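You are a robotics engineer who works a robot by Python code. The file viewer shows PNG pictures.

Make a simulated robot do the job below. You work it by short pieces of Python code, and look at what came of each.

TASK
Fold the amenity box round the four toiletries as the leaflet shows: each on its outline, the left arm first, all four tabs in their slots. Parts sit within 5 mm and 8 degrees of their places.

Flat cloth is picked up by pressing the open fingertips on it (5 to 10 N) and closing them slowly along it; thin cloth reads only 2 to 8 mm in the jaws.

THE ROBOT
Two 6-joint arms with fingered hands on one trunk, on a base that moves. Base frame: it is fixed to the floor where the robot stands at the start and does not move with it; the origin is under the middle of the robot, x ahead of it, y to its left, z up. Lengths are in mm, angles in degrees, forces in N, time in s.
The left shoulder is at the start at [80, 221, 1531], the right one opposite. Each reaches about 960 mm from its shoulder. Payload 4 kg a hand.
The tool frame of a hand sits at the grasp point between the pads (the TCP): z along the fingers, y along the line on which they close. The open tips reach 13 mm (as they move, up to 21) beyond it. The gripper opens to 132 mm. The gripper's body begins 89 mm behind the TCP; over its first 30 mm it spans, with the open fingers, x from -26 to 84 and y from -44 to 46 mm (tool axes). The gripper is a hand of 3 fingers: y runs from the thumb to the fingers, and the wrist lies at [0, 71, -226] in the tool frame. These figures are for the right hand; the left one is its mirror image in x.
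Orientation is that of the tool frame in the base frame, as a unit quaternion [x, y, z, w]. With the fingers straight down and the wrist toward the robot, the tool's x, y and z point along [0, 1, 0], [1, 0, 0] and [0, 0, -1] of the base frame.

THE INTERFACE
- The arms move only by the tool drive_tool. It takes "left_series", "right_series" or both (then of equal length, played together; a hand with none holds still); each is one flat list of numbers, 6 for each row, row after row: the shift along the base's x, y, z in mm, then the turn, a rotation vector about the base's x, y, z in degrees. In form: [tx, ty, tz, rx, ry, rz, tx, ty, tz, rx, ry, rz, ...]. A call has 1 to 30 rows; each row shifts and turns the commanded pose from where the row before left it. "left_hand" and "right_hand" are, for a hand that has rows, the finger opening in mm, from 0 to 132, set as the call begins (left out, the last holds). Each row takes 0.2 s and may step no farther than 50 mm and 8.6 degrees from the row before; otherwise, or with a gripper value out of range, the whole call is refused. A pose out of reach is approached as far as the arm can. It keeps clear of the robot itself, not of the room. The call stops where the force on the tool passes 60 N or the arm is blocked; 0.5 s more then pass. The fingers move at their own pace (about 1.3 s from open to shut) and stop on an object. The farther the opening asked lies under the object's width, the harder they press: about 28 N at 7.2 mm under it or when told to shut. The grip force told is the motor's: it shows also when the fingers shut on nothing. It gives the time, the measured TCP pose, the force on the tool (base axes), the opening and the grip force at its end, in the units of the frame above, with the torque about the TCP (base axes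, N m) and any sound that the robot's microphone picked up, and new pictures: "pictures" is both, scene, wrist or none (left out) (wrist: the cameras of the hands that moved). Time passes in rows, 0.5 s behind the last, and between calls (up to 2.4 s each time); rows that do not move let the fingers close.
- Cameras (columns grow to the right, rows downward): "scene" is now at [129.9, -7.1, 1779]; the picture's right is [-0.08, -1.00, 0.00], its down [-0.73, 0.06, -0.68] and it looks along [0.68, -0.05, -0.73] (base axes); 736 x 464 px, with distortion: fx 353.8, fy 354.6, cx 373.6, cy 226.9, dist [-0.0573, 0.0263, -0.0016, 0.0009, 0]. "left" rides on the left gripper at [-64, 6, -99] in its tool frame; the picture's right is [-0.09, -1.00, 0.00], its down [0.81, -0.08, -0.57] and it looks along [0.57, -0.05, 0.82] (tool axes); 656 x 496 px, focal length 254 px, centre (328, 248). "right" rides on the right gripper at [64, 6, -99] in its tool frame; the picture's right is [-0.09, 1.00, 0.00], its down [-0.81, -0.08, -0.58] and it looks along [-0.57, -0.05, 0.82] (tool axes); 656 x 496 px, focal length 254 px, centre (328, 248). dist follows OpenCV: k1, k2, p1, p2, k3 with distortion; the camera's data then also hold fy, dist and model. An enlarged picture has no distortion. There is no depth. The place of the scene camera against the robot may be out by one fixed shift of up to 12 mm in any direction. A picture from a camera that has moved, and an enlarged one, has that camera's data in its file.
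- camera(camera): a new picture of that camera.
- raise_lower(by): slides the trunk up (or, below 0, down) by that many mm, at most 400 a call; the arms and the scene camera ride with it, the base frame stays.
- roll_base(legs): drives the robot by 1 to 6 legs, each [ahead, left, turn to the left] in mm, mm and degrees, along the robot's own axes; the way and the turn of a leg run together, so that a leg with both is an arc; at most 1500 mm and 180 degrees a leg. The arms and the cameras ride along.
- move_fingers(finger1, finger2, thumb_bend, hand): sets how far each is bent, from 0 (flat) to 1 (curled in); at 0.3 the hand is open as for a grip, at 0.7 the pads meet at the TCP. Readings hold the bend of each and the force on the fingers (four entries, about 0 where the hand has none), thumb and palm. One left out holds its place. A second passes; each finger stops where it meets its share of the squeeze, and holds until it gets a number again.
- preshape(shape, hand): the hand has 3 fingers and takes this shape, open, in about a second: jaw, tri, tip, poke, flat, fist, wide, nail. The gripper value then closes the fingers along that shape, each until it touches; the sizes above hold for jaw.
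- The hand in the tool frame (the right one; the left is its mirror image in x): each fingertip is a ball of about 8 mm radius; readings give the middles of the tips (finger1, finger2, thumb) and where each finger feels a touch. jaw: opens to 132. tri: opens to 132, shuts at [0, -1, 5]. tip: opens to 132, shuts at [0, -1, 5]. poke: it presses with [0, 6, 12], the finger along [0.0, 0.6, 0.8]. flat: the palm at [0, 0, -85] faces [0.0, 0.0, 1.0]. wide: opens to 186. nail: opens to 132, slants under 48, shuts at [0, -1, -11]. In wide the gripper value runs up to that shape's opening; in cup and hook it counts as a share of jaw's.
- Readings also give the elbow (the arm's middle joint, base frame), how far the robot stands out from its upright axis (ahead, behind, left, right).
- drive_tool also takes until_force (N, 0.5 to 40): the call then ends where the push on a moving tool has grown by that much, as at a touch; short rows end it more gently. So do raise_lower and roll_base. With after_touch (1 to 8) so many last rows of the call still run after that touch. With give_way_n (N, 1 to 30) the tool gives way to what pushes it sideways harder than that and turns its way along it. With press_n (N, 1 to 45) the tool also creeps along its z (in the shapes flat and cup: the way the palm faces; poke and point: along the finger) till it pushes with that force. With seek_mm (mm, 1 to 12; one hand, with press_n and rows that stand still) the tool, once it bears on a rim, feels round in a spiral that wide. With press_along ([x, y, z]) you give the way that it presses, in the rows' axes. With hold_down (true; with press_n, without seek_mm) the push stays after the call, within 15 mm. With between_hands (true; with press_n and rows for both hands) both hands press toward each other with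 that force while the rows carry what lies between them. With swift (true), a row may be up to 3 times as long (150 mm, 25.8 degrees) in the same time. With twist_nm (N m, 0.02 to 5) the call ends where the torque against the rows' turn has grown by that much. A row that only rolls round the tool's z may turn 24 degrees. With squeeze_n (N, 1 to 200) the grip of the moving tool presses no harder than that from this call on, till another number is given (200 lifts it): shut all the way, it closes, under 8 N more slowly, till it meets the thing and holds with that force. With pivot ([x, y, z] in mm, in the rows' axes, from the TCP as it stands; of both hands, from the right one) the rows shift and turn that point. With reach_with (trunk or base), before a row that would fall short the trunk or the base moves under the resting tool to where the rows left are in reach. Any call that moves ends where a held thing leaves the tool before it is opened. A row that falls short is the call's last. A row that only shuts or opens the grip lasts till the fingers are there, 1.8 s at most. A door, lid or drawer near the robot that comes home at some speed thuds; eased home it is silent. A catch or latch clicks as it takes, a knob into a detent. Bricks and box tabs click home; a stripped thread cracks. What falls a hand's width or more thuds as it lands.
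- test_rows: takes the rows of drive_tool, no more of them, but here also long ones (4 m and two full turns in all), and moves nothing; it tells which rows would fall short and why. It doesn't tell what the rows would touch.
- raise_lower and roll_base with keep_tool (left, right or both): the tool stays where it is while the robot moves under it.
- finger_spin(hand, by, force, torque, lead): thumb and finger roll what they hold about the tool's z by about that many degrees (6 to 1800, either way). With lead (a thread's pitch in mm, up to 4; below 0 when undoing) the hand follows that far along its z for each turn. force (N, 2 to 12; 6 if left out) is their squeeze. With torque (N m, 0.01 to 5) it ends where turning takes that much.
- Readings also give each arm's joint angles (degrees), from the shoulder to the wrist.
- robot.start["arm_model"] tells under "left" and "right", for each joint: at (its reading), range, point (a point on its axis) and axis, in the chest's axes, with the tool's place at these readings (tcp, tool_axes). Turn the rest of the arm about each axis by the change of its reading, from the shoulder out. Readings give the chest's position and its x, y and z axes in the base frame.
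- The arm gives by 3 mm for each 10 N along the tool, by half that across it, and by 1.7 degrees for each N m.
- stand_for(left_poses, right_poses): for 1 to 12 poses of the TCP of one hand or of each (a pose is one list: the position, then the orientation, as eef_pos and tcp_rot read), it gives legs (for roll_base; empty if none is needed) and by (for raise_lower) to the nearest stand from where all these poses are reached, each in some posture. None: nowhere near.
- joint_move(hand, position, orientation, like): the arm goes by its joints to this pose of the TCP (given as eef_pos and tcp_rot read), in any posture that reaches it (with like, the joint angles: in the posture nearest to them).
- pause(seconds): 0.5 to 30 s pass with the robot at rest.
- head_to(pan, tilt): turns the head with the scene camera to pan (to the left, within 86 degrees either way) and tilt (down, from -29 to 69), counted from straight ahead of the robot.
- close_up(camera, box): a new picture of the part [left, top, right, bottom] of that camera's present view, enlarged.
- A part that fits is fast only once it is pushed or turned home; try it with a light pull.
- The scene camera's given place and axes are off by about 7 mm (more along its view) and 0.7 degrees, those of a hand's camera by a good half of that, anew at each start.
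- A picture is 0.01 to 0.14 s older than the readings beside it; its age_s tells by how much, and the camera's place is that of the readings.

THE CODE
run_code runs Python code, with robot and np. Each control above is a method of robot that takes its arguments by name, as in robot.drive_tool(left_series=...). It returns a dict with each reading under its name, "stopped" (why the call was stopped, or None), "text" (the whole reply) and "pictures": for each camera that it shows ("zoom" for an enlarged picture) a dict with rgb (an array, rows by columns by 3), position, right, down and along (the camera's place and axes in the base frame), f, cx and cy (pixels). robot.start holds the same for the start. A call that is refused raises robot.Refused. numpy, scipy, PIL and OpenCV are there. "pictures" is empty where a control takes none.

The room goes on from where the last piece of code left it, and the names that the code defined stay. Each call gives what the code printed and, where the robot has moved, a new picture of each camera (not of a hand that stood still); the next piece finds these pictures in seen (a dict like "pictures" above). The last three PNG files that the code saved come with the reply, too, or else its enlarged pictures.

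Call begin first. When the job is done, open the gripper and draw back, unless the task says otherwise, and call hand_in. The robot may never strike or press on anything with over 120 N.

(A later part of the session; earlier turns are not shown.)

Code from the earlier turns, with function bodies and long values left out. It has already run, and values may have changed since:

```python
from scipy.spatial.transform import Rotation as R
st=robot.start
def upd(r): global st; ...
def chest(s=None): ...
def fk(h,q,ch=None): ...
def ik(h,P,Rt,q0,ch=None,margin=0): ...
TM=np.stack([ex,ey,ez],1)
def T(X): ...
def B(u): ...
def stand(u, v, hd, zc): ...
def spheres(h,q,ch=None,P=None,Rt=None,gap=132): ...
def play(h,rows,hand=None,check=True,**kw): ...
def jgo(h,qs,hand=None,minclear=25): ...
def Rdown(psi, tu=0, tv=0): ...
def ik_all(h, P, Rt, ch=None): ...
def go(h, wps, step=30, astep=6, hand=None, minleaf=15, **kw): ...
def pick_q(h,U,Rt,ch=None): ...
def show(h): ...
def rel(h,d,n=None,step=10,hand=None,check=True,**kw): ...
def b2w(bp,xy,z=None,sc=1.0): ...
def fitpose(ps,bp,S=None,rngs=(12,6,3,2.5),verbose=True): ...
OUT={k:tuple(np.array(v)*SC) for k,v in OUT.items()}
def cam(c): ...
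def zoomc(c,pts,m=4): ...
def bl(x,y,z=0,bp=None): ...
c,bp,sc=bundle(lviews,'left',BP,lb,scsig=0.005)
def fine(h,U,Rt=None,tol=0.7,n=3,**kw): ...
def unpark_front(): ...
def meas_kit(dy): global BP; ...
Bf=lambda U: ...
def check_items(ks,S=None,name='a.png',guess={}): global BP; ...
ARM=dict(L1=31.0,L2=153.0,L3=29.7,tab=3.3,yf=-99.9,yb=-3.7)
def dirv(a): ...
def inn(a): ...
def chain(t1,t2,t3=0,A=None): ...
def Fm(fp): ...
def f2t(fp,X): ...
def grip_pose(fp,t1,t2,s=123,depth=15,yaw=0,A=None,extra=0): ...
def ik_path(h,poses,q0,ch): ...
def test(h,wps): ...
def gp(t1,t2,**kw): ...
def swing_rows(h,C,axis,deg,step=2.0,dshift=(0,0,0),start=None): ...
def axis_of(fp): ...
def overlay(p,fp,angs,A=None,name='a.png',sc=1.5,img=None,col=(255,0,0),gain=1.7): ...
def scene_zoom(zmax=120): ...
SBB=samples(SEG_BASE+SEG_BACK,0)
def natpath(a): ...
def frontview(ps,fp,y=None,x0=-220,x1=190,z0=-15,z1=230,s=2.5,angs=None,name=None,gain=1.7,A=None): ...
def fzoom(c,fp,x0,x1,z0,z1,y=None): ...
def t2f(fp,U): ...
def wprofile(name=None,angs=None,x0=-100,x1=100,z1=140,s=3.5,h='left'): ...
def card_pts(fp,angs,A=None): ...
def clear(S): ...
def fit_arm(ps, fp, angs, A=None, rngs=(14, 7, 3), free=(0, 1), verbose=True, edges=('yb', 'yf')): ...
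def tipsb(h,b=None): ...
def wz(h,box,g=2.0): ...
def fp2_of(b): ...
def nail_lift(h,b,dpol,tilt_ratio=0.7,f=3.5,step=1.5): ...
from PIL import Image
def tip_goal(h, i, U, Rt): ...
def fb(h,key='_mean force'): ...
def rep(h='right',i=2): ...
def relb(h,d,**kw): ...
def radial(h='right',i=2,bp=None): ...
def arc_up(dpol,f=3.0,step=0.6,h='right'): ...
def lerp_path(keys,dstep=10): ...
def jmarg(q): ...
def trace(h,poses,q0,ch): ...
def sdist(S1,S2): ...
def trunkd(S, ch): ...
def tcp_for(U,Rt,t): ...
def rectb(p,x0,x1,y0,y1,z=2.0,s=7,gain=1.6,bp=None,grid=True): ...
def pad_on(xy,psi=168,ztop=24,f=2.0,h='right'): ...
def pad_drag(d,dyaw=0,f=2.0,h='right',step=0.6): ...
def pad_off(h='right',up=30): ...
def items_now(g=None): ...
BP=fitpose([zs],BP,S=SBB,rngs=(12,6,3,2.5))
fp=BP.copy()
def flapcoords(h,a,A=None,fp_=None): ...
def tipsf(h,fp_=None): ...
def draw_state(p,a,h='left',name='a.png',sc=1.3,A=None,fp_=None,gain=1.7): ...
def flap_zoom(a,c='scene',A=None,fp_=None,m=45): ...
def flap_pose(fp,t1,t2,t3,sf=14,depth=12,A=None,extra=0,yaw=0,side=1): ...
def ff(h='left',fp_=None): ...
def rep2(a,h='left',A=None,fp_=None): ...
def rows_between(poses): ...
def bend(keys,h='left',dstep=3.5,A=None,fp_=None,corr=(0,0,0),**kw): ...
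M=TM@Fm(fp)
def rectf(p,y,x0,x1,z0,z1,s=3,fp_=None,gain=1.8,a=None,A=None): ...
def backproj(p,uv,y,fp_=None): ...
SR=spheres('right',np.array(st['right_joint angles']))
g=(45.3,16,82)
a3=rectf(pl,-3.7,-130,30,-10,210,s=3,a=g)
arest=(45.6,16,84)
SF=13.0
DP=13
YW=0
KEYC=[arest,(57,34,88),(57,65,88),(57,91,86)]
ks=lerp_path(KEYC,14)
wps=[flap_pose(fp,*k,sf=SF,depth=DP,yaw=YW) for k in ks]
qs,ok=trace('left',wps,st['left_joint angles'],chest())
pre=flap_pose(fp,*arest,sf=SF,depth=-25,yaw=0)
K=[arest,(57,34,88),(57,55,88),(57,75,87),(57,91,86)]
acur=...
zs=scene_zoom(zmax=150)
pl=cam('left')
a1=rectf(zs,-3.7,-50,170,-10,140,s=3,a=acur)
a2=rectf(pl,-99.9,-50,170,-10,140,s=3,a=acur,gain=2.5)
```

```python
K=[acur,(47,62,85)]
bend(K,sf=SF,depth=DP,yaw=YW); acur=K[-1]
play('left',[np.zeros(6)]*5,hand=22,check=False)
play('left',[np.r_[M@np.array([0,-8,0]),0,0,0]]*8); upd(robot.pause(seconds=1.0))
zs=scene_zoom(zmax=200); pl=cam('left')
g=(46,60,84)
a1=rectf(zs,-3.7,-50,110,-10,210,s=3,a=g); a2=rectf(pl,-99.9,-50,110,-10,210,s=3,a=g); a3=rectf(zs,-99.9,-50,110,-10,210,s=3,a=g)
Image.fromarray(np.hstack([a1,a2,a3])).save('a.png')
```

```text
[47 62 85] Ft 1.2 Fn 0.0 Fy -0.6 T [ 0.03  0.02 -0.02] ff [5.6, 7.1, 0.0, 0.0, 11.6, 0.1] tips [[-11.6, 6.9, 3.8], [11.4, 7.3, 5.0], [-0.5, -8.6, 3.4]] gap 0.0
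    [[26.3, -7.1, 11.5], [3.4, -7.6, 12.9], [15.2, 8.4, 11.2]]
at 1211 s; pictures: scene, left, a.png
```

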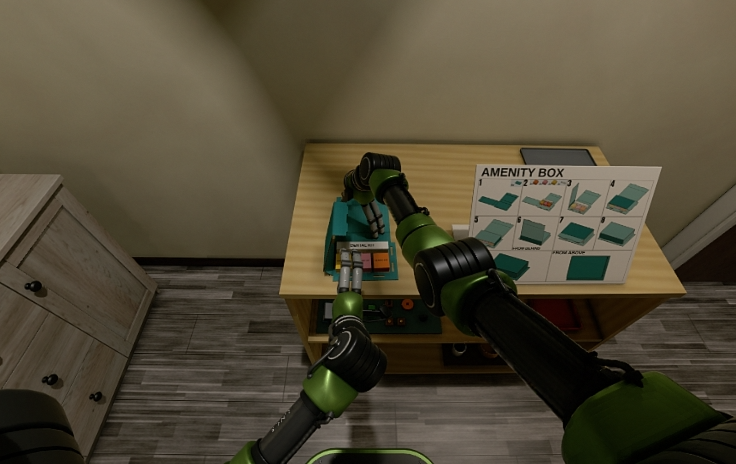

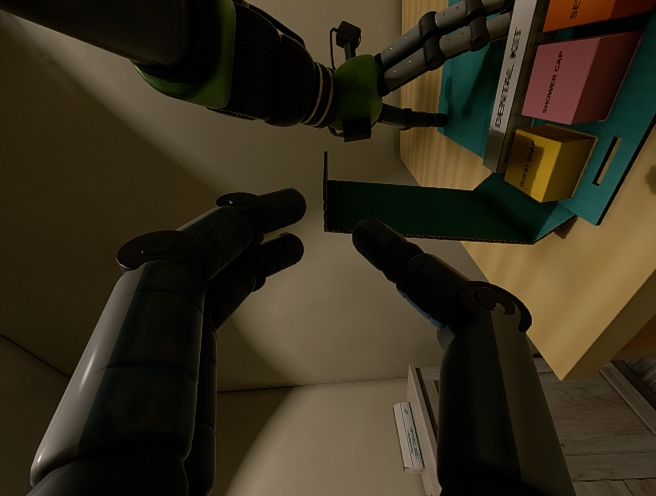

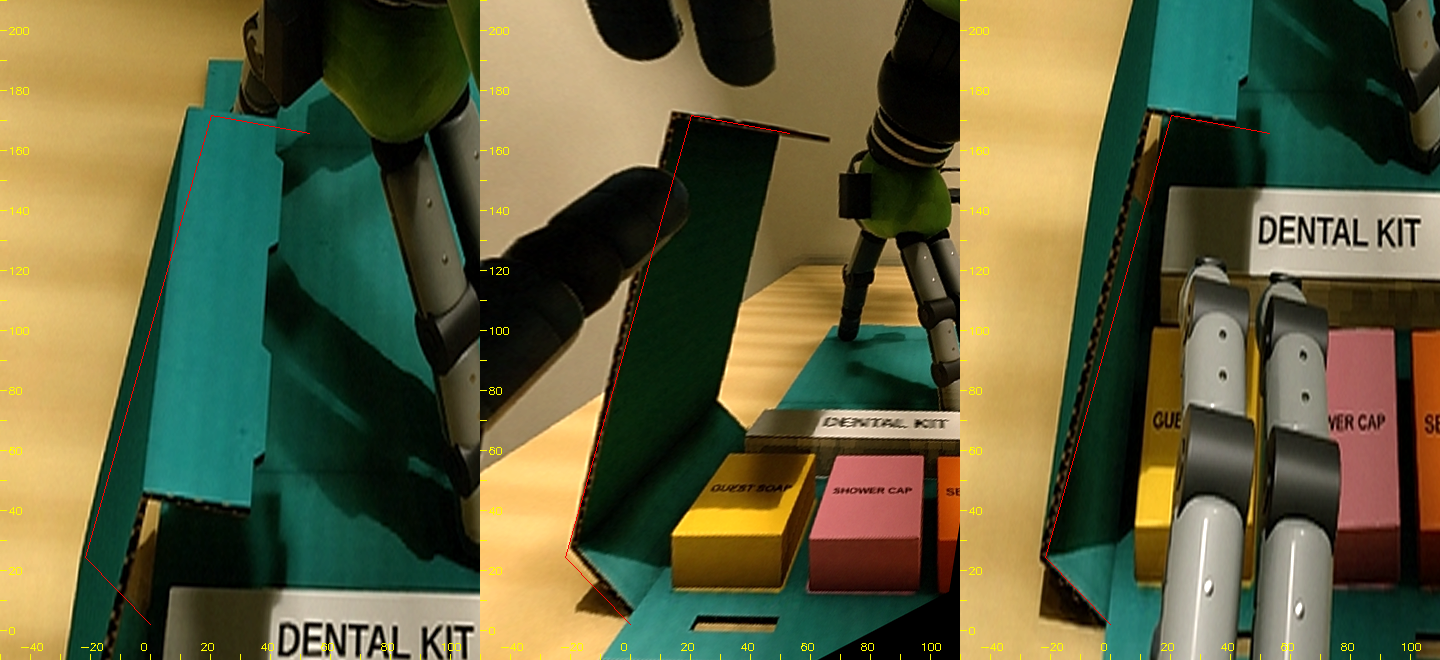

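```python
arest=(47,56.5,84); CARD=card_pts(fp,arest)
TH=np.array([0,-75,4.])
def press_pose(fp,t1,t2,s=125,y=-52,tiltmax=25,off=0,A=None,tip=TH,lead=0):
    A=A or ARM
    c=chain(t1,t2,0,A); t=t1+t2
    P=c[1]+s*dirv(t)-(2+9+off)*inn(t)+np.array([0,y,0])
    ta=max(t,180-tiltmax)+lead
    z=inn(ta); yy=-dirv(ta)
    Rf=np.stack([np.cross(yy,z),yy,z],1)
    Rt=TM@Fm(fp)@Rf
    return tcp_for(f2t(fp,P),Rt,tip),Rt
PK=[(47,56.5),(60,87),(75,89),(90,90)]
lp=[press_pose(fp,47,56.5,off=30)]+[press_pose(fp,*k) for k in lerp_path(PK,10)]
for stnd in [(224,-520,0,1356),(290,-520,0,1356),(290,-480,0,1356),(260,-450,0,1356)]:
    ch=stand(*stnd); print(stnd)
    for psi,tu in ((182.5,-5),(172,-14)):
        Rn=Rdown(psi,tu,0); Un=tcp_for(bl(178,-52,14),Rn,(0,0,5)); qr=pick_q('right',Un,Rn,ch)
        if qr is None: print('  R none'); continue
        SR=spheres('right',qr,ch,gap=0); print('  R',psi,np.round(qr),round(jmarg(qr)),clear(SR))
    for q0 in ik_all('left',B(lp[0][0]),lp[0][1],ch):
        qs,ok=trace('left',lp,q0,ch)
        Ss=[spheres('left',q,ch) for q in qs]
        print('  L',ok,np.round(qs[0]),np.round(qs[-1]),'marg',round(min(jmarg(q) for q in qs)),np.round(min(sdist(S,SR) for S in Ss)),'trunk',round(min(trunkd(S,ch) for S in Ss)),'table',min(clear(S)['table'] for S in Ss))
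show('left')
```

```text
(224, -520, 0, 1356)
  R 182.5 [ -14.   16.    0.   89.   -4.  -65. -166.] 6 {'leaf': 39, 'wall': 431, 'table': 27, 'card': 96}
  R 172 [ -11.   15.    0.   90.   -2.  -65. -155.] 17 {'leaf': 26, 'wall': 432, 'table': 25, 'card': 118}
  L True [  15.   27.    0.   84.   70. -109.  104.] [-11.  26.   0.  80.  39. -94. 110.] marg 6 [25.  5.  3.] trunk 327 table 41
  L True [  15.   27.    0.   84. -110.  109.  -76.] [ -11.   26.    0.   80. -141.   94.  -70.] marg 6 [25.  5.  3.] trunk 327 table 41
(290, -520, 0, 1356)
  R 182.5 [ -22.   19.    0.   85.   -9.  -65. -158.] 14 {'leaf': 39, 'wall': 431, 'table': 27, 'card': 96}
  R 172 [ -19.   18.    0.   86.   -7.  -65. -147.] 25 {'leaf': 26, 'wall': 432, 'table': 25, 'card': 118}
  L True [  22.   30.    0.   78.   70. -114.  100.] [ -4.  25.   0.  82.  40. -99. 106.] marg 1 [25.  5.  3.] trunk 337 table 41
  L True [  22.   30.    0.   78. -110.  114.  -80.] [  -4.   25.    0.   82. -140.   99.  -74.] marg 1 [25.  5.  3.] trunk 337 table 41
(290, -480, 0, 1356)
  R 182.5 [ -23.   14.    0.   93.  -10.  -68. -157.] 15 {'leaf': 39, 'wall': 431, 'table': 27, 'card': 96}
  R 172 [ -21.   12.    0.   94.   -8.  -67. -146.] 26 {'leaf': 26, 'wall': 432, 'table': 25, 'card': 118}
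(260, -450, 0, 1356)
  R 182.5 [ -21.    8.    0.  101.   -9.  -69. -159.] 13 {'leaf': 39, 'wall': 431, 'table': 27, 'card': 96}
  R 172 [ -18.    7.    0.  102.   -6.  -69. -149.] 23 {'leaf': 26, 'wall': 432, 'table': 25, 'card': 118}
left U [171.36 -15.53 985.2 ] z [-0.036, 0.999, -0.003] y [0.247, 0.012, 0.969] F [-0.45  1.22  0.2 ] gap 21.8 grip 0.0 stop None q [-45.0, -14.0, 0.0, 123.0, -43.0, -79.0, 37.0]
at 1211 s; pictures: none, as the robot has not moved
```

```python
def press_pose(fp,t1,t2,s=120,y=-52,tiltmax=22,off=0,A=None,tip=TH,lean=6):
    A=A or ARM
    c=chain(t1,t2,0,A); t=t1+t2
    P=c[1]+s*dirv(t)-(2+9+off)*inn(t)+np.array([0,y,0])
    ta=max(t,180-tiltmax)
    z=inn(ta); yy=-dirv(ta)
    Rf=np.stack([np.cross(yy,z),yy,z],1)
    Rf=R.from_euler('x',lean,degrees=True).as_matrix()@Rf
    Rt=TM@Fm(fp)@Rf
    return tcp_for(f2t(fp,P),Rt,tip),Rt
def jcheck(h,qs,gap=132,other=None,n=8):
    q0=np.array(st[h+'_joint angles']); SO=spheres('left' if h=='right' else 'right',np.array(st[('left' if h=='right' else 'right')+'_joint angles']) if other is None else other)
    for q1 in qs:
        for t in np.linspace(0,1,n+1)[1:]:
            q=q0+(np.array(q1)-q0)*t; S=spheres(h,q,gap=gap)
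            print(np.round(t,2),np.round(T(fk(h,q)[0])),clear(S),'arm',round(sdist(S,SO)[0]),'tr',round(trunkd(S,chest())))
        q0=np.array(q1,float)
Upp,Rpp=press_pose(fp,47,56.5,off=35); print(Upp,np.round(TM.T@Rpp,2))
qpp,e=ik('left',B(Upp),Rpp,np.array([15,27,0,84,70,-109,104.])); print(qpp,e)
qmid=np.array([10,-14,0,123,20,-85,60.])
jcheck('left',[qmid,qpp],gap=22)
```

```text
[ 15.25  85.45 948.04] [[ 0.04 -0.93  0.37]
 [-0.99 -0.    0.11]
 [-0.1  -0.37 -0.92]]
[  15.12   24.28    0.     88.66   66.74 -108.27  100.19] 7.242276872480409e-13
0.12 [131.  -7. 966.] {'leaf': 268, 'wall': 591, 'table': 102, 'card': 52} arm 72 tr 221
0.25 [ 93.  -1. 944.] {'leaf': 283, 'wall': 582, 'table': 84, 'card': 52} arm 89 tr 228
0.38 [ 58.   1. 924.] {'leaf': 303, 'wall': 578, 'table': 68, 'card': 64} arm 111 tr 232
0.5 [ 25.  -2. 907.] {'leaf': 328, 'wall': 578, 'table': 55, 'card': 74} arm 134 tr 234
0.62 [ -4.  -7. 892.] {'leaf': 356, 'wall': 582, 'table': 46, 'card': 74} arm 160 tr 232
0.75 [-29. -14. 880.] {'leaf': 387, 'wall': 588, 'table': 41, 'card': 89} arm 189 tr 225
0.88 [-52. -22. 871.] {'leaf': 420, 'wall': 594, 'table': 42, 'card': 113} arm 219 tr 219
1.0 [-72. -30. 866.] {'leaf': 452, 'wall': 594, 'table': 50, 'card': 144} arm 251 tr 213
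0.12 [-59. -11. 857.] {'leaf': 438, 'wall': 567, 'table': 34, 'card': 125} arm 239 tr 223
0.25 [-45.   7. 854.] {'leaf': 426, 'wall': 541, 'table': 31, 'card': 106} arm 222 tr 238
0.38 [-31.  25. 857.] {'leaf': 416, 'wall': 516, 'table': 38, 'card': 92} arm 207 tr 256
0.5 [-19.  41. 865.] {'leaf': 408, 'wall': 492, 'table': 50, 'card': 83} arm 194 tr 277
0.62 [ -7.  55. 879.] {'leaf': 403, 'wall': 469, 'table': 67, 'card': 78} arm 182 tr 300
0.75 [  3.  67. 897.] {'leaf': 400, 'wall': 449, 'table': 81, 'card': 77} arm 165 tr 324
0.88 [ 10.  77. 921.] {'leaf': 396, 'wall': 430, 'table': 100, 'card': 78} arm 152 tr 349
1.0 [ 15.  85. 948.] {'leaf': 395, 'wall': 413, 'table': 124, 'card': 83} arm 144 tr 373
at 1211 s; pictures: none, as the robot has not moved
```

```python
qmid=np.array([8,-2,0,122,20,-85,60.])
jcheck('left',[qmid,qpp],gap=22,n=4)
jgo('left',[qmid,qpp],minclear=30); show('left')
rel('right',(0,0,5),step=1.5,check=False); rel('right',(0,0,45),step=12)
play('right',[np.r_[TM@np.array([10,0,8.]),0,0,0]]*6,hand=0,squeeze_n=10)
show('right')
Rn=Rdown(174,-12,0); Un=tcp_for(bl(195,-52,75),Rn,(0,0,5)); qn=pick_q('right',Un,Rn); print(qn)
q0=np.array(st['right_joint angles'])
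qm=np.array([-12,45,0,62,5,-72,0.])
jcheck('right',[qm,np.array([-12,32,0,80,-5,-72,-150.]),qn],gap=0,n=6)
```

```text
0.25 [108.  16. 965.] {'leaf': 270, 'wall': 566, 'table': 101, 'card': 34} arm 72 tr 228
0.5 [ 47.  40. 950.] {'leaf': 307, 'wall': 540, 'table': 93, 'card': 41} arm 105 tr 234
0.75 [-12.  55. 946.] {'leaf': 368, 'wall': 524, 'table': 97, 'card': 61} arm 143 tr 234
1.0 [-70.  64. 955.] {'leaf': 442, 'wall': 515, 'table': 119, 'card': 126} arm 199 tr 246
0.25 [-45.  80. 925.] {'leaf': 423, 'wall': 487, 'table': 98, 'card': 104} arm 189 tr 272
0.5 [-20.  88. 914.] {'leaf': 407, 'wall': 456, 'table': 97, 'card': 91} arm 167 tr 304
0.75 [  2.  89. 922.] {'leaf': 399, 'wall': 432, 'table': 106, 'card': 82} arm 150 tr 338
1.0 [ 15.  85. 948.] {'leaf': 395, 'wall': 413, 'table': 124, 'card': 83} arm 144 tr 373
{'leaf': 261, 'wall': 413, 'table': 52, 'card': 28}
Traceback (most recent call last):
  File "code155", line 4, in <module>
    jgo('left',[qmid,qpp],minclear=30); show('left')
    ~~~^^^^^^^^^^^^^^^^^^^^^^^^^^^^^^^
  File "code14", line 21, in jgo
    if min(worst.values())<minclear: print(worst);raise RuntimeError('clear')
                                                  ^^^^^^^^^^^^^^^^^^^^^^^^^^^
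RuntimeError: clear
at 1211 s; pictures: none, as the robot has not moved
```

```python
rel('left',(-130,0,0),step=25)
jgo('left',[qmid,qpp],minclear=30); show('left')
rel('right',(0,0,5),step=1.5,check=False); rel('right',(0,0,45),step=12)
play('right',[np.r_[TM@np.array([10,0,8.]),0,0,0]]*6,hand=0,squeeze_n=10)
show('right')
Rn=Rdown(174,-12,0); Un=tcp_for(bl(195,-52,75),Rn,(0,0,5)); qn=pick_q('right',Un,Rn); print(qn)
qm=np.array([-12,45,0,62,5,-72,0.])
jcheck('right',[qm,np.array([-12,32,0,80,-5,-72,-150.]),qn],gap=0,n=6)
```

```text
left U [ 16.11  87.85 946.  ] z [0.367, 0.114, -0.923] y [-0.929, -0.003, -0.37] F [ 0.62 -0.35  0.5 ] gap 21.8 grip 0.0 stop None q [15.0, 24.0, 0.0, 90.0, 67.0, -108.0, 100.0]
right U [251.34 224.23 930.  ] z [-0.003, -0.003, -1.0] y [0.686, -0.727, 0.0] F [-0.94  0.09 -0.1 ] gap 82.3 grip 0.1 stop None q [-13.0, 43.0, 0.0, 62.0, 20.0, -70.0, 149.0]
[ -10.17   17.54    0.     98.05   -1.07  -75.37 -159.76]
0.17 [288. 253. 940.] {'leaf': 97, 'wall': 270, 'table': 125, 'card': 97} arm 176 tr 386
0.33 [310. 291. 961.] {'leaf': 98, 'wall': 257, 'table': 139, 'card': 108} arm 185 tr 387
0.5 [316. 326. 989.] {'leaf': 98, 'wall': 252, 'table': 158, 'card': 117} arm 194 tr 389
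0.67 [ 306.  352. 1018.] {'leaf': 98, 'wall': 227, 'table': 177, 'card': 125} arm 202 tr 391
0.83 [ 284.  367. 1041.] {'leaf': 99, 'wall': 214, 'table': 193, 'card': 132} arm 209 tr 393
1.0 [ 257.  368. 1054.] {'leaf': 99, 'wall': 213, 'table': 199, 'card': 138} arm 198 tr 395
0.17 [ 227.  346. 1048.] {'leaf': 95, 'wall': 235, 'table': 194, 'card': 100} arm 169 tr 387
0.33 [ 208.  313. 1030.] {'leaf': 92, 'wall': 263, 'table': 184, 'card': 78} arm 159 tr 380
0.5 [ 203.  275. 1005.] {'leaf': 89, 'wall': 290, 'table': 166, 'card': 86} arm 172 tr 372
0.67 [215. 238. 975.] {'leaf': 86, 'wall': 316, 'table': 146, 'card': 75} arm 161 tr 364
0.83 [244. 206. 948.] {'leaf': 76, 'wall': 332, 'table': 128, 'card': 73} arm 166 tr 356
1.0 [286. 184. 929.] {'leaf': 44, 'wall': 345, 'table': 116, 'card': 103} arm 190 tr 347
0.17 [292. 170. 923.] {'leaf': 38, 'wall': 359, 'table': 109, 'card': 108} arm 192 tr 339
0.33 [297. 156. 917.] {'leaf': 32, 'wall': 372, 'table': 104, 'card': 113} arm 195 tr 330
0.5 [303. 142. 912.] {'leaf': 27, 'wall': 386, 'table': 99, 'card': 116} arm 197 tr 321
0.67 [309. 127. 907.] {'leaf': 24, 'wall': 401, 'table': 94, 'card': 119} arm 198 tr 313
0.83 [314. 112. 903.] {'leaf': 23, 'wall': 416, 'table': 90, 'card': 123} arm 201 tr 304
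1.0 [320.  96. 900.] {'leaf': 25, 'wall': 431, 'table': 87, 'card': 127} arm 204 tr 295
at 1224 s; pictures: scene, right, left
```

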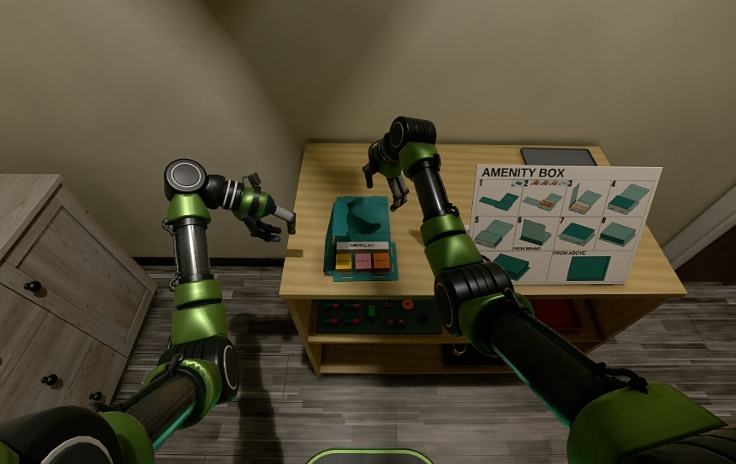

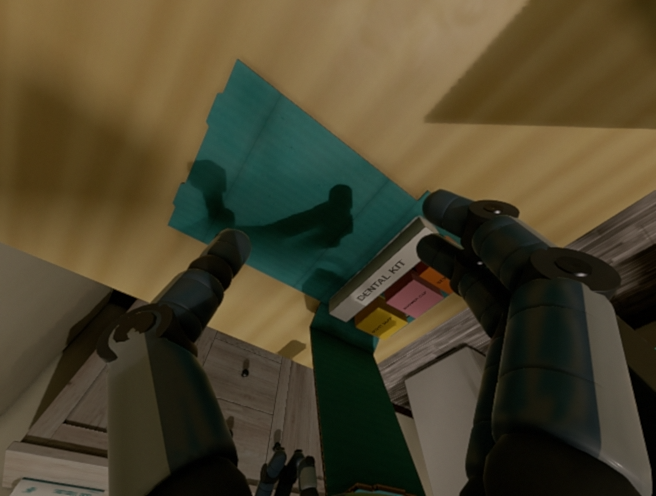

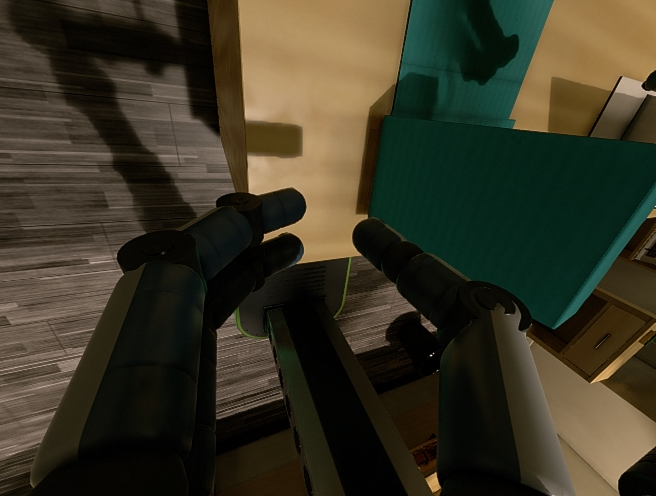

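```python
jgo('right',[qm,np.array([-13,32,0,80,-5,-72,-155.])],minclear=30); show('right')
play('left',[np.zeros(6)]*8,hand=132,check=False,squeeze_n=200); upd(robot.pause(seconds=0.8))
print(tipsf('left'))
zs=scene_zoom(zmax=200)
bp=fitpose([zs],BP,S=SBB,rngs=(6,3,2.5)); print(bp,BP)
draw_state(zs,arest,name='a.png');
```

```text
{'leaf': 50, 'wall': 196, 'table': 113, 'card': 16}
Traceback (most recent call last):
  File "code157", line 2, in <module>
    jgo('right',[qm,np.array([-13,32,0,80,-5,-72,-155.])],minclear=30); show('right')
    ~~~^^^^^^^^^^^^^^^^^^^^^^^^^^^^^^^^^^^^^^^^^^^^^^^^^^^^^^^^^^^^^^^
  File "code14", line 21, in jgo
    if min(worst.values())<minclear: print(worst);raise RuntimeError('clear')
                                                  ^^^^^^^^^^^^^^^^^^^^^^^^^^^
RuntimeError: clear
at 1224 s; pictures: none, as the robot has not moved
```

```python
def jgo2(h,qs,minclear=25,step=40,astep=7.5):
    q0=np.array(st[h+'_joint angles']); gap=st[h+'_finger_gap']; worst={}; wps=[]
    o='left' if h=='right' else 'right'; SO=spheres(o,np.array(st[o+'_joint angles']),gap=st[o+'_finger_gap'])
    for q1 in qs:
        for t in np.linspace(0,1,16):
            S=spheres(h,q0+(np.array(q1)-q0)*t,gap=gap); c=clear(S); c['arm']=sdist(S,SO)[0]
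            for k,v in c.items(): worst[k]=min(worst.get(k,1e9),v)
        q0=np.array(q1,float)
    print('clear',{k:round(v) for k,v in worst.items()})
    if min(worst.values())<minclear: raise RuntimeError('clear')
    jgo(h,qs,minclear=-1000)
play('right',[np.zeros(6)]*8,hand=3,check=False,squeeze_n=30); show('right')
jgo2('right',[qm,np.array([-13,32,0,80,-5,-72,-155.])],minclear=30); show('right')
play('left',[np.zeros(6)]*8,hand=132,check=False,squeeze_n=200); upd(robot.pause(seconds=0.8))
print(tipsf('left'))
zs=scene_zoom(zmax=200)
bp=fitpose([zs],BP,S=SBB,rngs=(6,3,2.5)); print(bp,BP)
draw_state(zs,arest,name='a.png');
```

```text
right U [251.34 224.23 930.  ] z [-0.003, -0.003, -1.0] y [0.686, -0.727, 0.0] F [ 0.12 -0.34  0.6 ] gap 3.1 grip 0.0 stop None q [-13.0, 43.0, 0.0, 62.0, 20.0, -70.0, 149.0]
clear {'leaf': 50, 'wall': 212, 'table': 114, 'card': 60, 'arm': 184}
right U [280.58 185.79 926.6 ] z [-0.196, 0.013, -0.98] y [-0.144, -0.989, 0.016] F [ 0.51  0.99 -0.2 ] gap 3.1 grip 0.1 stop None q [-13.0, 32.0, 0.0, 80.0, -6.0, -72.0, -155.0]
[[-175.49  -32.84   93.77]
 [-174.86  -56.47   91.81]
 [ -37.    -51.18  148.71]]
blank [121.73, 139.99, 2.22] n 121 med 0.11
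[121.73 139.99   2.22] [121.84 139.68   2.54]
at 1243 s; pictures: scene, right, left, a.png
```

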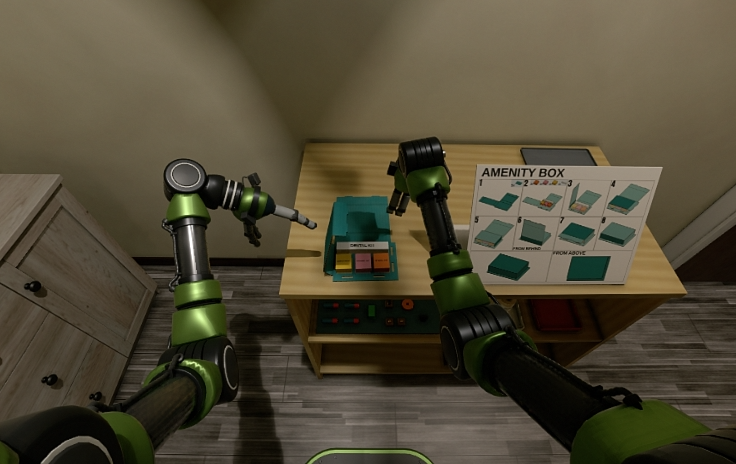

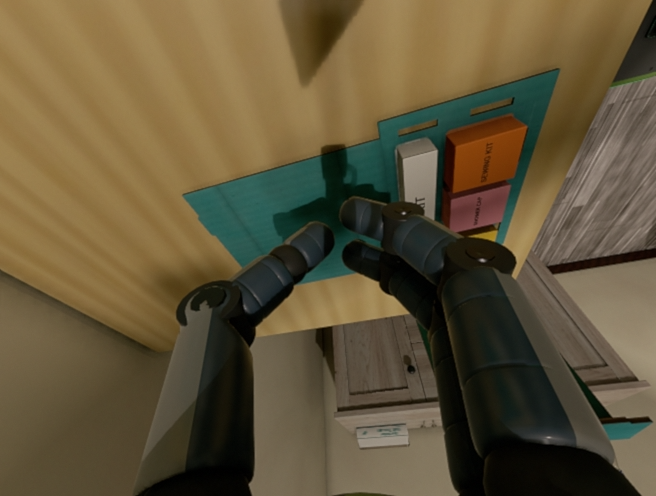

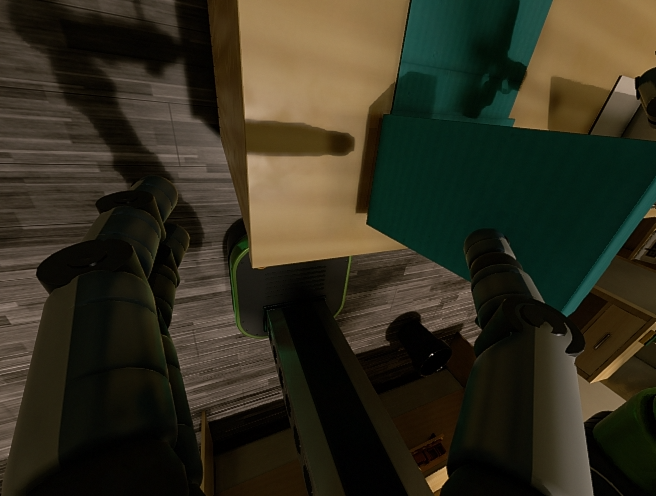

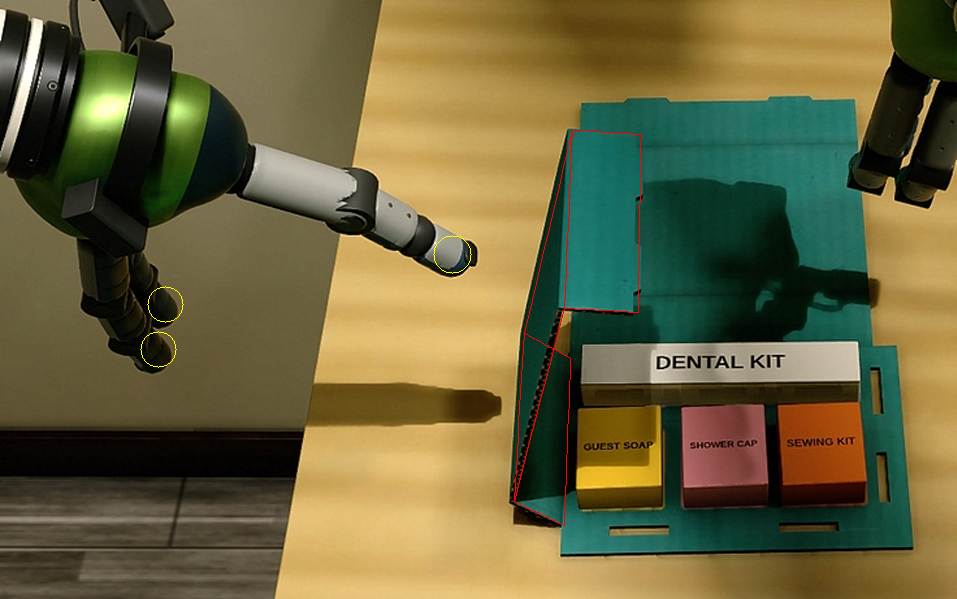

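```python
res=check_items(['yellow','pink','orange','white'],S=SBB,guess={k:(-1,-1) for k in OUT}); fp=BP.copy()
def press_to(keys,h='left',dstep=3,**kw):
    wps=[press_pose(fp,*k,**kw) for k in lerp_path(keys,dstep)]
    play(h,rows_between(wps)); upd(robot.pause(seconds=0.7))
    print(keys[-1],'F',np.round(ff(h)[0],2),st[h+'_finger forces'],st.get(h+'_touch'),'tips',np.round(tipsf(h),1).tolist())
p0=press_pose(fp,47,56.5)
go('left',[p0],step=8,minleaf=-1000); upd(robot.pause(seconds=0.6)); print(np.round(tipsf('left'),1),st['left_finger forces'])
press_to([(47,56.5),(62,84),(67,88)]); acur=(67,88,84)
def look_fold(a,x0=-40,x1=190,z1=130,s=3):
    zs=scene_zoom(zmax=z1-10); pr_=cam('right')
    draw_state(zs,a,name='a.png',h=['left','right'])
    a1=rectf(zs,-99.9,x0,x1,-10,z1,s=s,a=a); a2=rectf(zs,-3.7,x0,x1,-10,z1,s=s,a=a)
    Image.fromarray(np.hstack([a1,a2])).save('b.png')
look_fold(acur)
```

```text
blank [121.93, 139.74, 2.13] n 92 med 0.03
yellow [151.9, 69.5, 3.1, 845.0, 39.2, 44.4] n 55 med 0.27
   -> [-1.83 -1.49] 1.0 deg
pink [201.8, 71.0, 3.7, 845.0, 39.2, 44.4] n 55 med 0.27
   -> [-0.1  -1.81] 1.6 deg
orange [247.9, 73.0, 3.8, 845.0, 39.2, 44.4] n 55 med 0.19
   -> [-2.08 -1.52] 1.6 deg
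white [198.5, 118.8, 1.6, 845.0, 135.3, 23.6] n 55 med 0.17
   -> [-1.41 -2.22] -0.5 deg
[[-142.7  -34.    91.4]
 [-142.   -57.6   89.5]
 [  -4.6  -51.8  147.3]] [0.0, 0.1, 0.0, 0.1, 0.1, 0.0]
(67, 88) F [-0.56  0.11  0.51] [0.1, 0.0, 0.0, 0.0, 0.2, 0.1] [None, None, [1.0, -76.4, 12.6]] tips [[-45.7, -35.4, 36.3], [-45.0, -59.0, 34.4], [94.6, -52.2, 91.7]]
at 1250 s; pictures: scene, left, a.png, b.png
```

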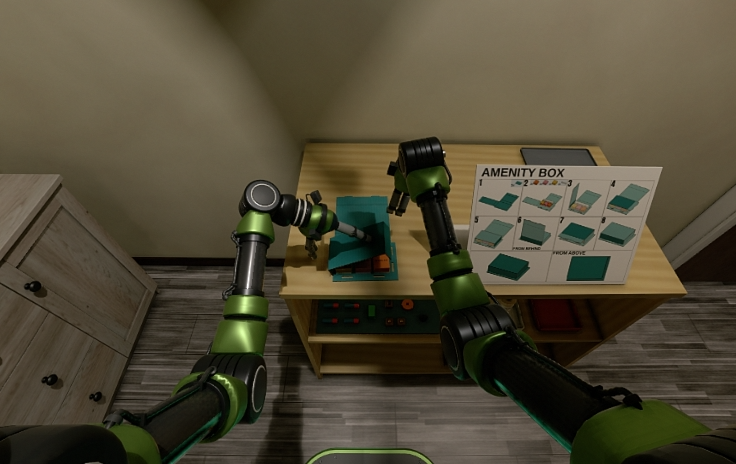

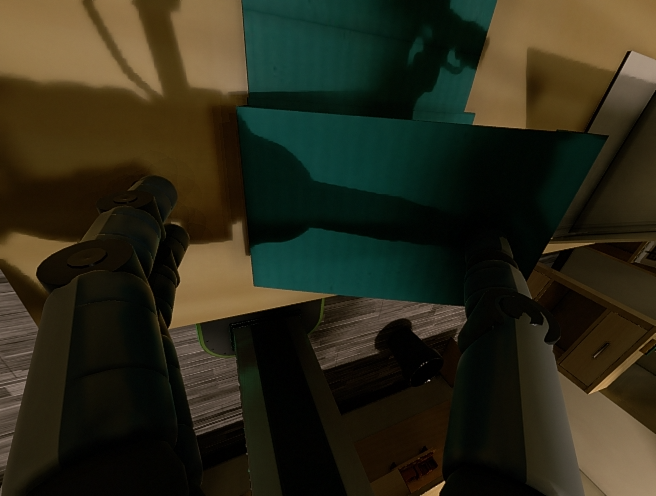

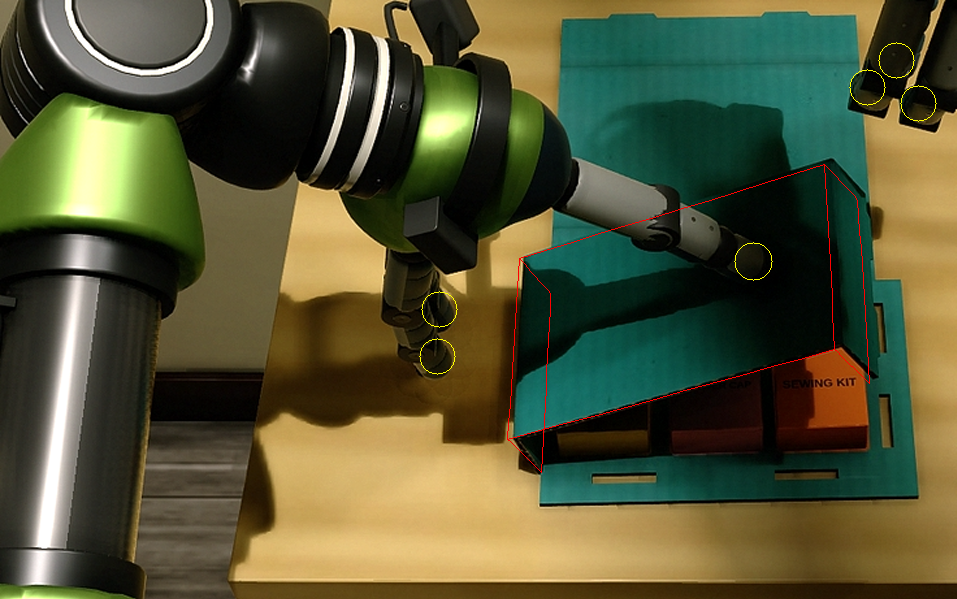

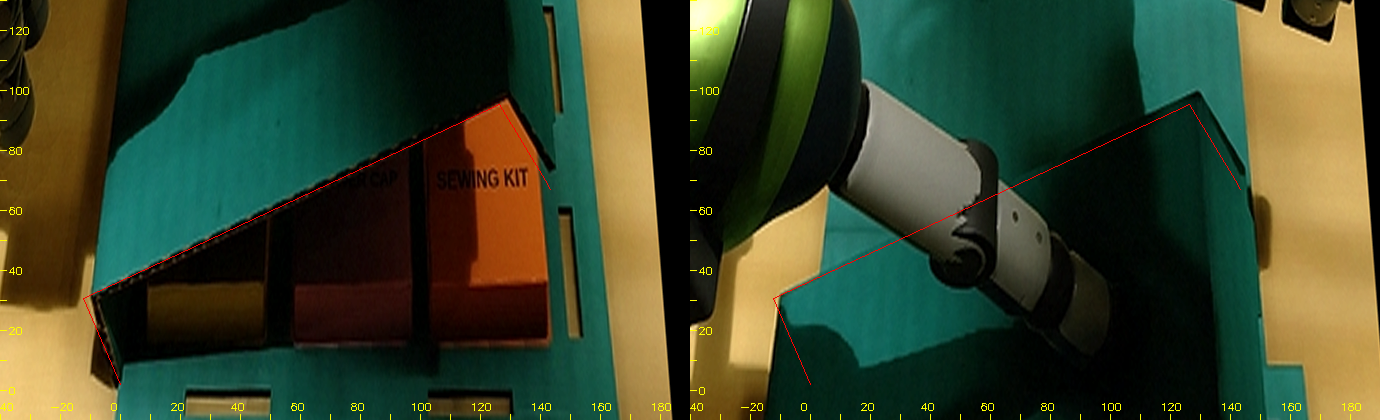

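```python
press_to([(67,88),(83,90)]); acur=(85,88,84)
look_fold(acur,z1=90,s=3)
```

```text
(83, 90) F [0.53 0.   0.53] [0.1, 0.1, 0.1, 0.0, 0.3, 0.0] [None, None, [0.7, -74.3, 12.6]] tips [[-34.4, -38.0, 43.1], [-33.6, -61.6, 40.9], [114.5, -51.2, 61.9]]
at 1252 s; pictures: scene, left, a.png, b.png
```

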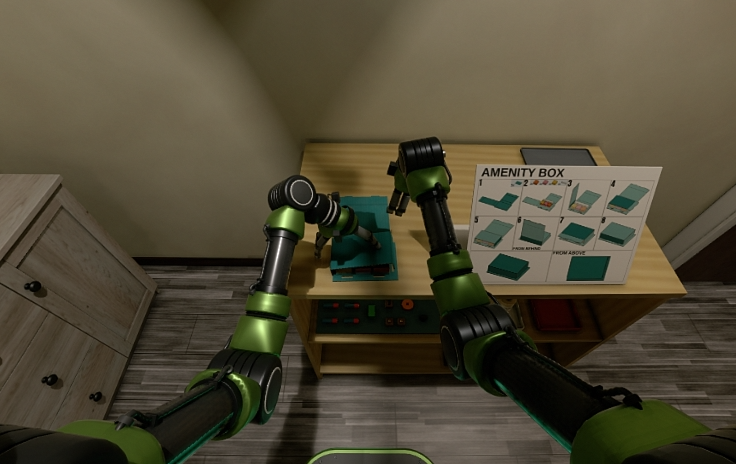

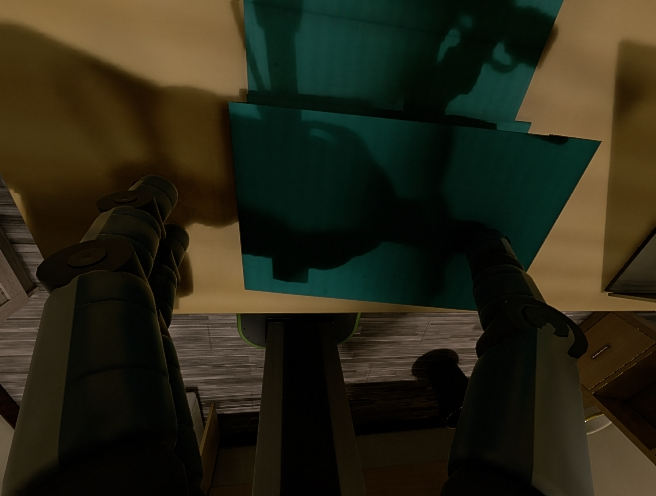

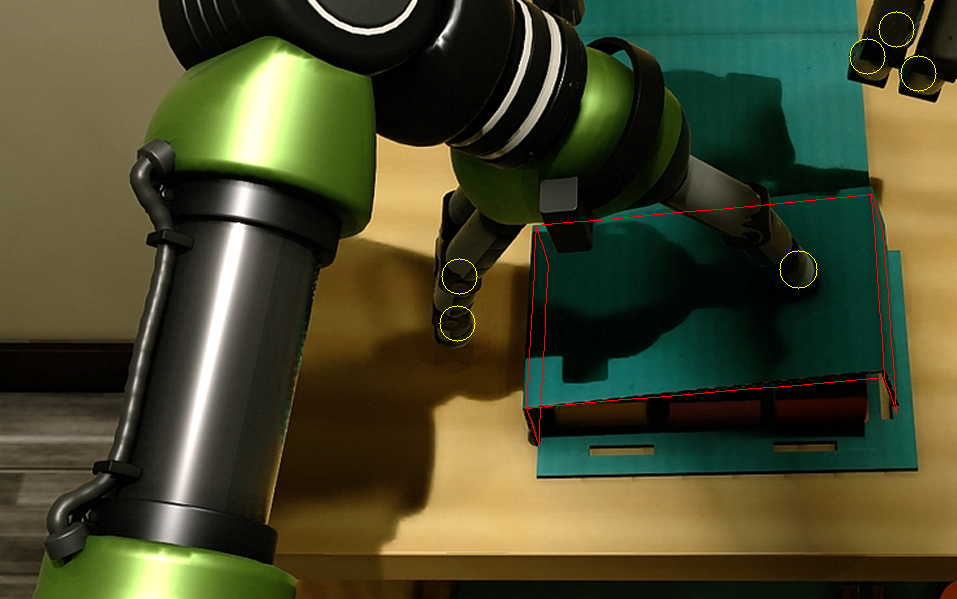

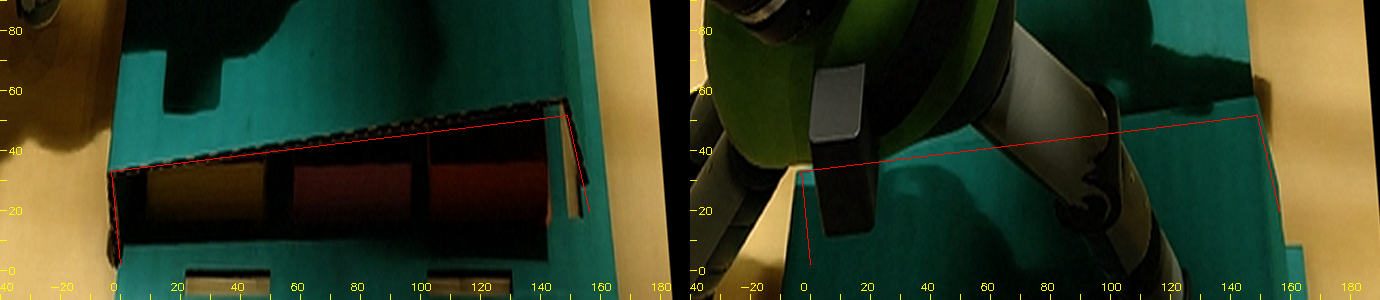

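```python
CARD=card_pts(fp,(85,86.5,84))
Rn=Rdown(175,-9,0)
Un=tcp_for(bl(188,-52,16),Rn,(0,0,5))
wps=[(tcp_for(bl(190,20,60),Rn,(0,0,5)),Rn),(tcp_for(bl(190,-52,45),Rn,(0,0,5)),Rn),(Un,Rn)]
qs,ok=trace('right',wps,st['right_joint angles'],chest())
SL=spheres('left',np.array(st['left_joint angles']))
for q in qs:
    S=spheres('right',q,gap=3); print(np.round(q),clear(S),np.round(sdist(S,SL)))
print(test('right',wps))
```

```text
[ -11.   28.    0.   79.   -3.  -68. -161.] {'leaf': 24, 'wall': 360, 'table': 72, 'card': 37} [63.  5.  5.]
[ -12.   17.    0.   94.   -4.  -71. -160.] {'leaf': 26, 'wall': 432, 'table': 57, 'card': 29} [47.  5.  5.]
[ -12.   16.    0.   91.   -4.  -67. -159.] {'leaf': 24, 'wall': 432, 'table': 28, 'card': 21} [39.  3.  5.]
(3, 'every row is in reach')
at 1252 s; pictures: scene
```

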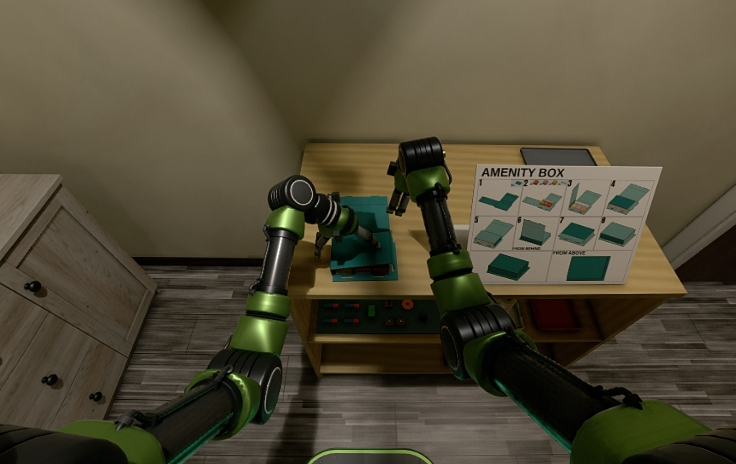

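```python
go('right',wps,step=12,astep=3,minleaf=15); show('right')
press_to([(83,90),(88,91.5)]); acur=(89,89,84)
def slot_zoom(c,g=2.2,z1=40):
    p=zoomc(c,b2w(BP,[(135,-112,0),(172,-112,0),(172,5,0),(135,5,0),(150,-100,z1),(150,0,z1)]))
    return p,np.clip(p['rgb']*g,0,255).astype(np.uint8)
p1,i1=slot_zoom('right'); Image.fromarray(i1).resize((984,744)).save('c.png')
look_fold(acur,z1=70,s=3)
```

```text
right U [313.23  95.44 843.4 ] z [-0.16, 0.002, -0.987] y [-0.087, -0.996, 0.012] F [-0.08  0.06  0.  ] gap 3.1 grip 0.1 stop None q [-12.0, 15.0, 0.0, 92.0, -4.0, -67.0, -159.0]
(88, 91.5) F [-0.15  0.19 -0.14] [0.1, 0.0, 0.1, 0.1, 0.3, 0.1] None tips [[-30.0, -38.2, 46.7], [-29.3, -61.8, 44.5], [120.7, -50.5, 48.8]]
at 1258 s; pictures: scene, right, left, c.png, a.png, b.png
```

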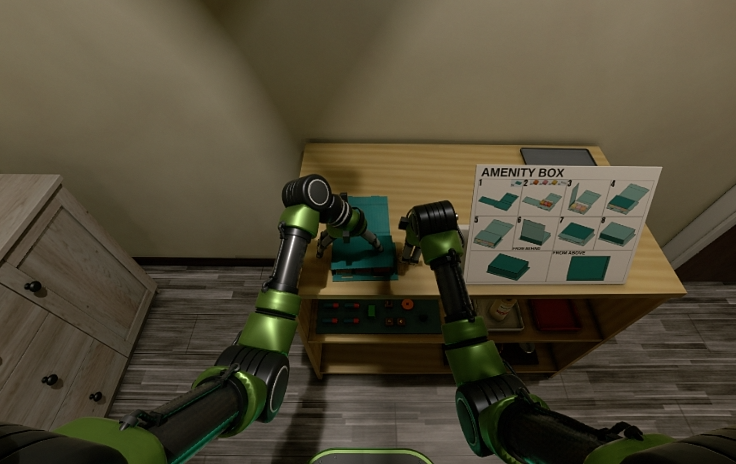

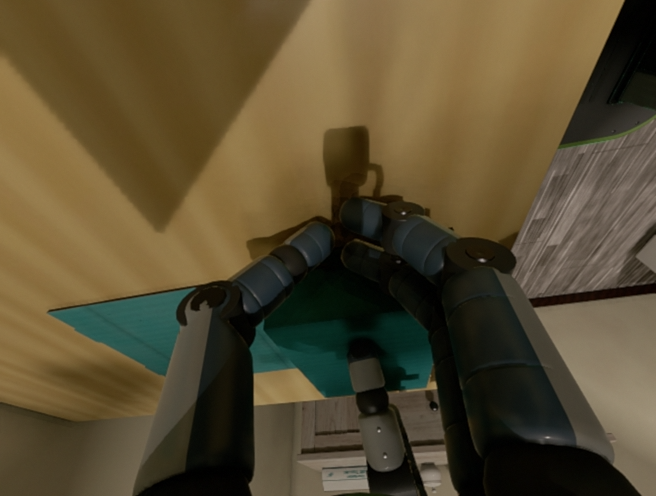

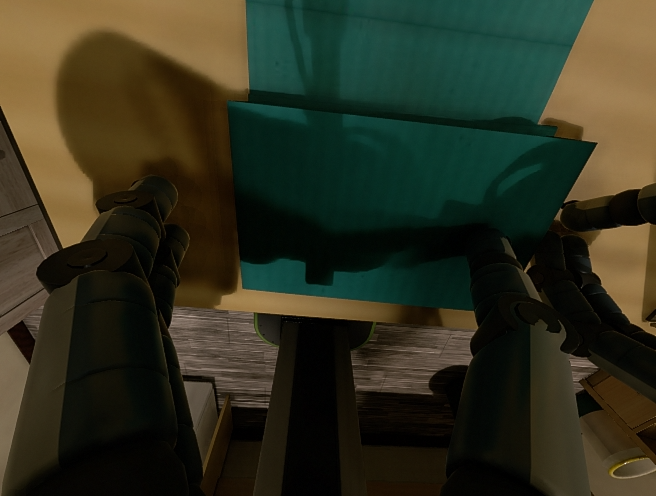

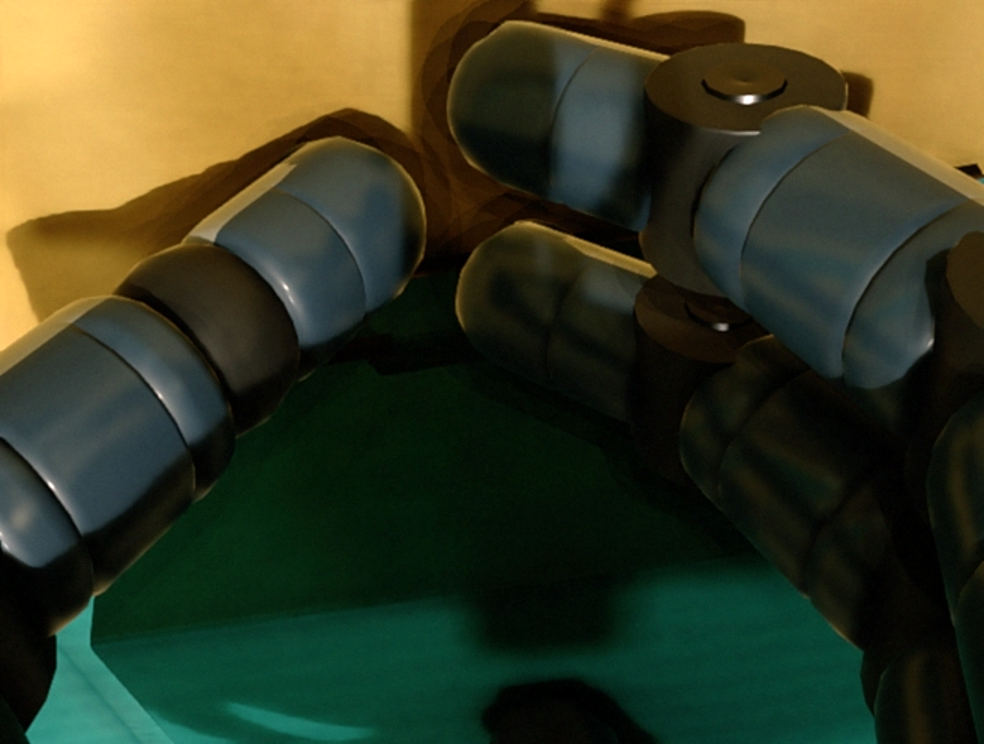

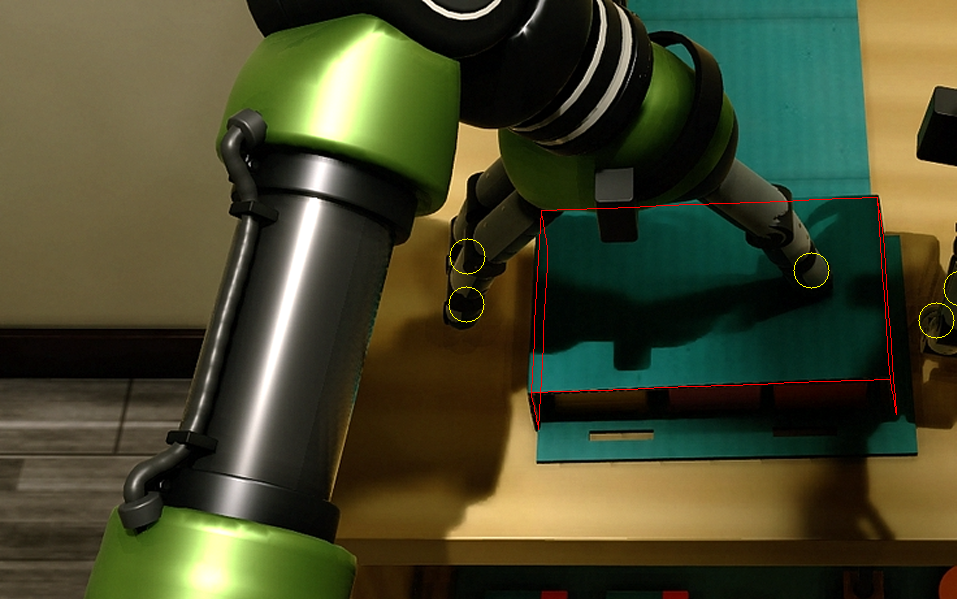

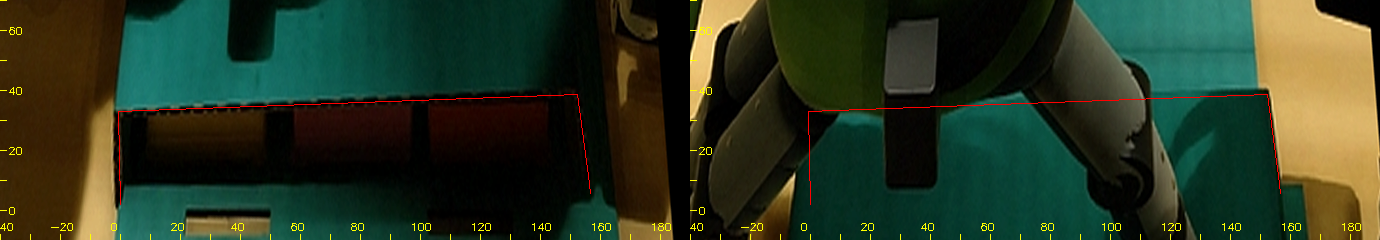

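```python
def bright(rgb,gamma=0.5,g=1.3):
    return np.clip(255*(np.clip(rgb.astype(float)*g,0,255)/255)**gamma,0,255).astype(np.uint8)
ps=zoomc('scene',b2w(BP,[(130,-118,0),(175,-118,0),(175,-60,0),(130,-60,40)]))
Image.fromarray(bright(ps['rgb'],0.45,2.0)).resize((1104,696)).save('a.png')
Image.fromarray(bright(p1['rgb'],0.45,3.0)).resize((984,744)).save('b.png')
```

```text
at 1258 s; pictures: a.png, b.png
```

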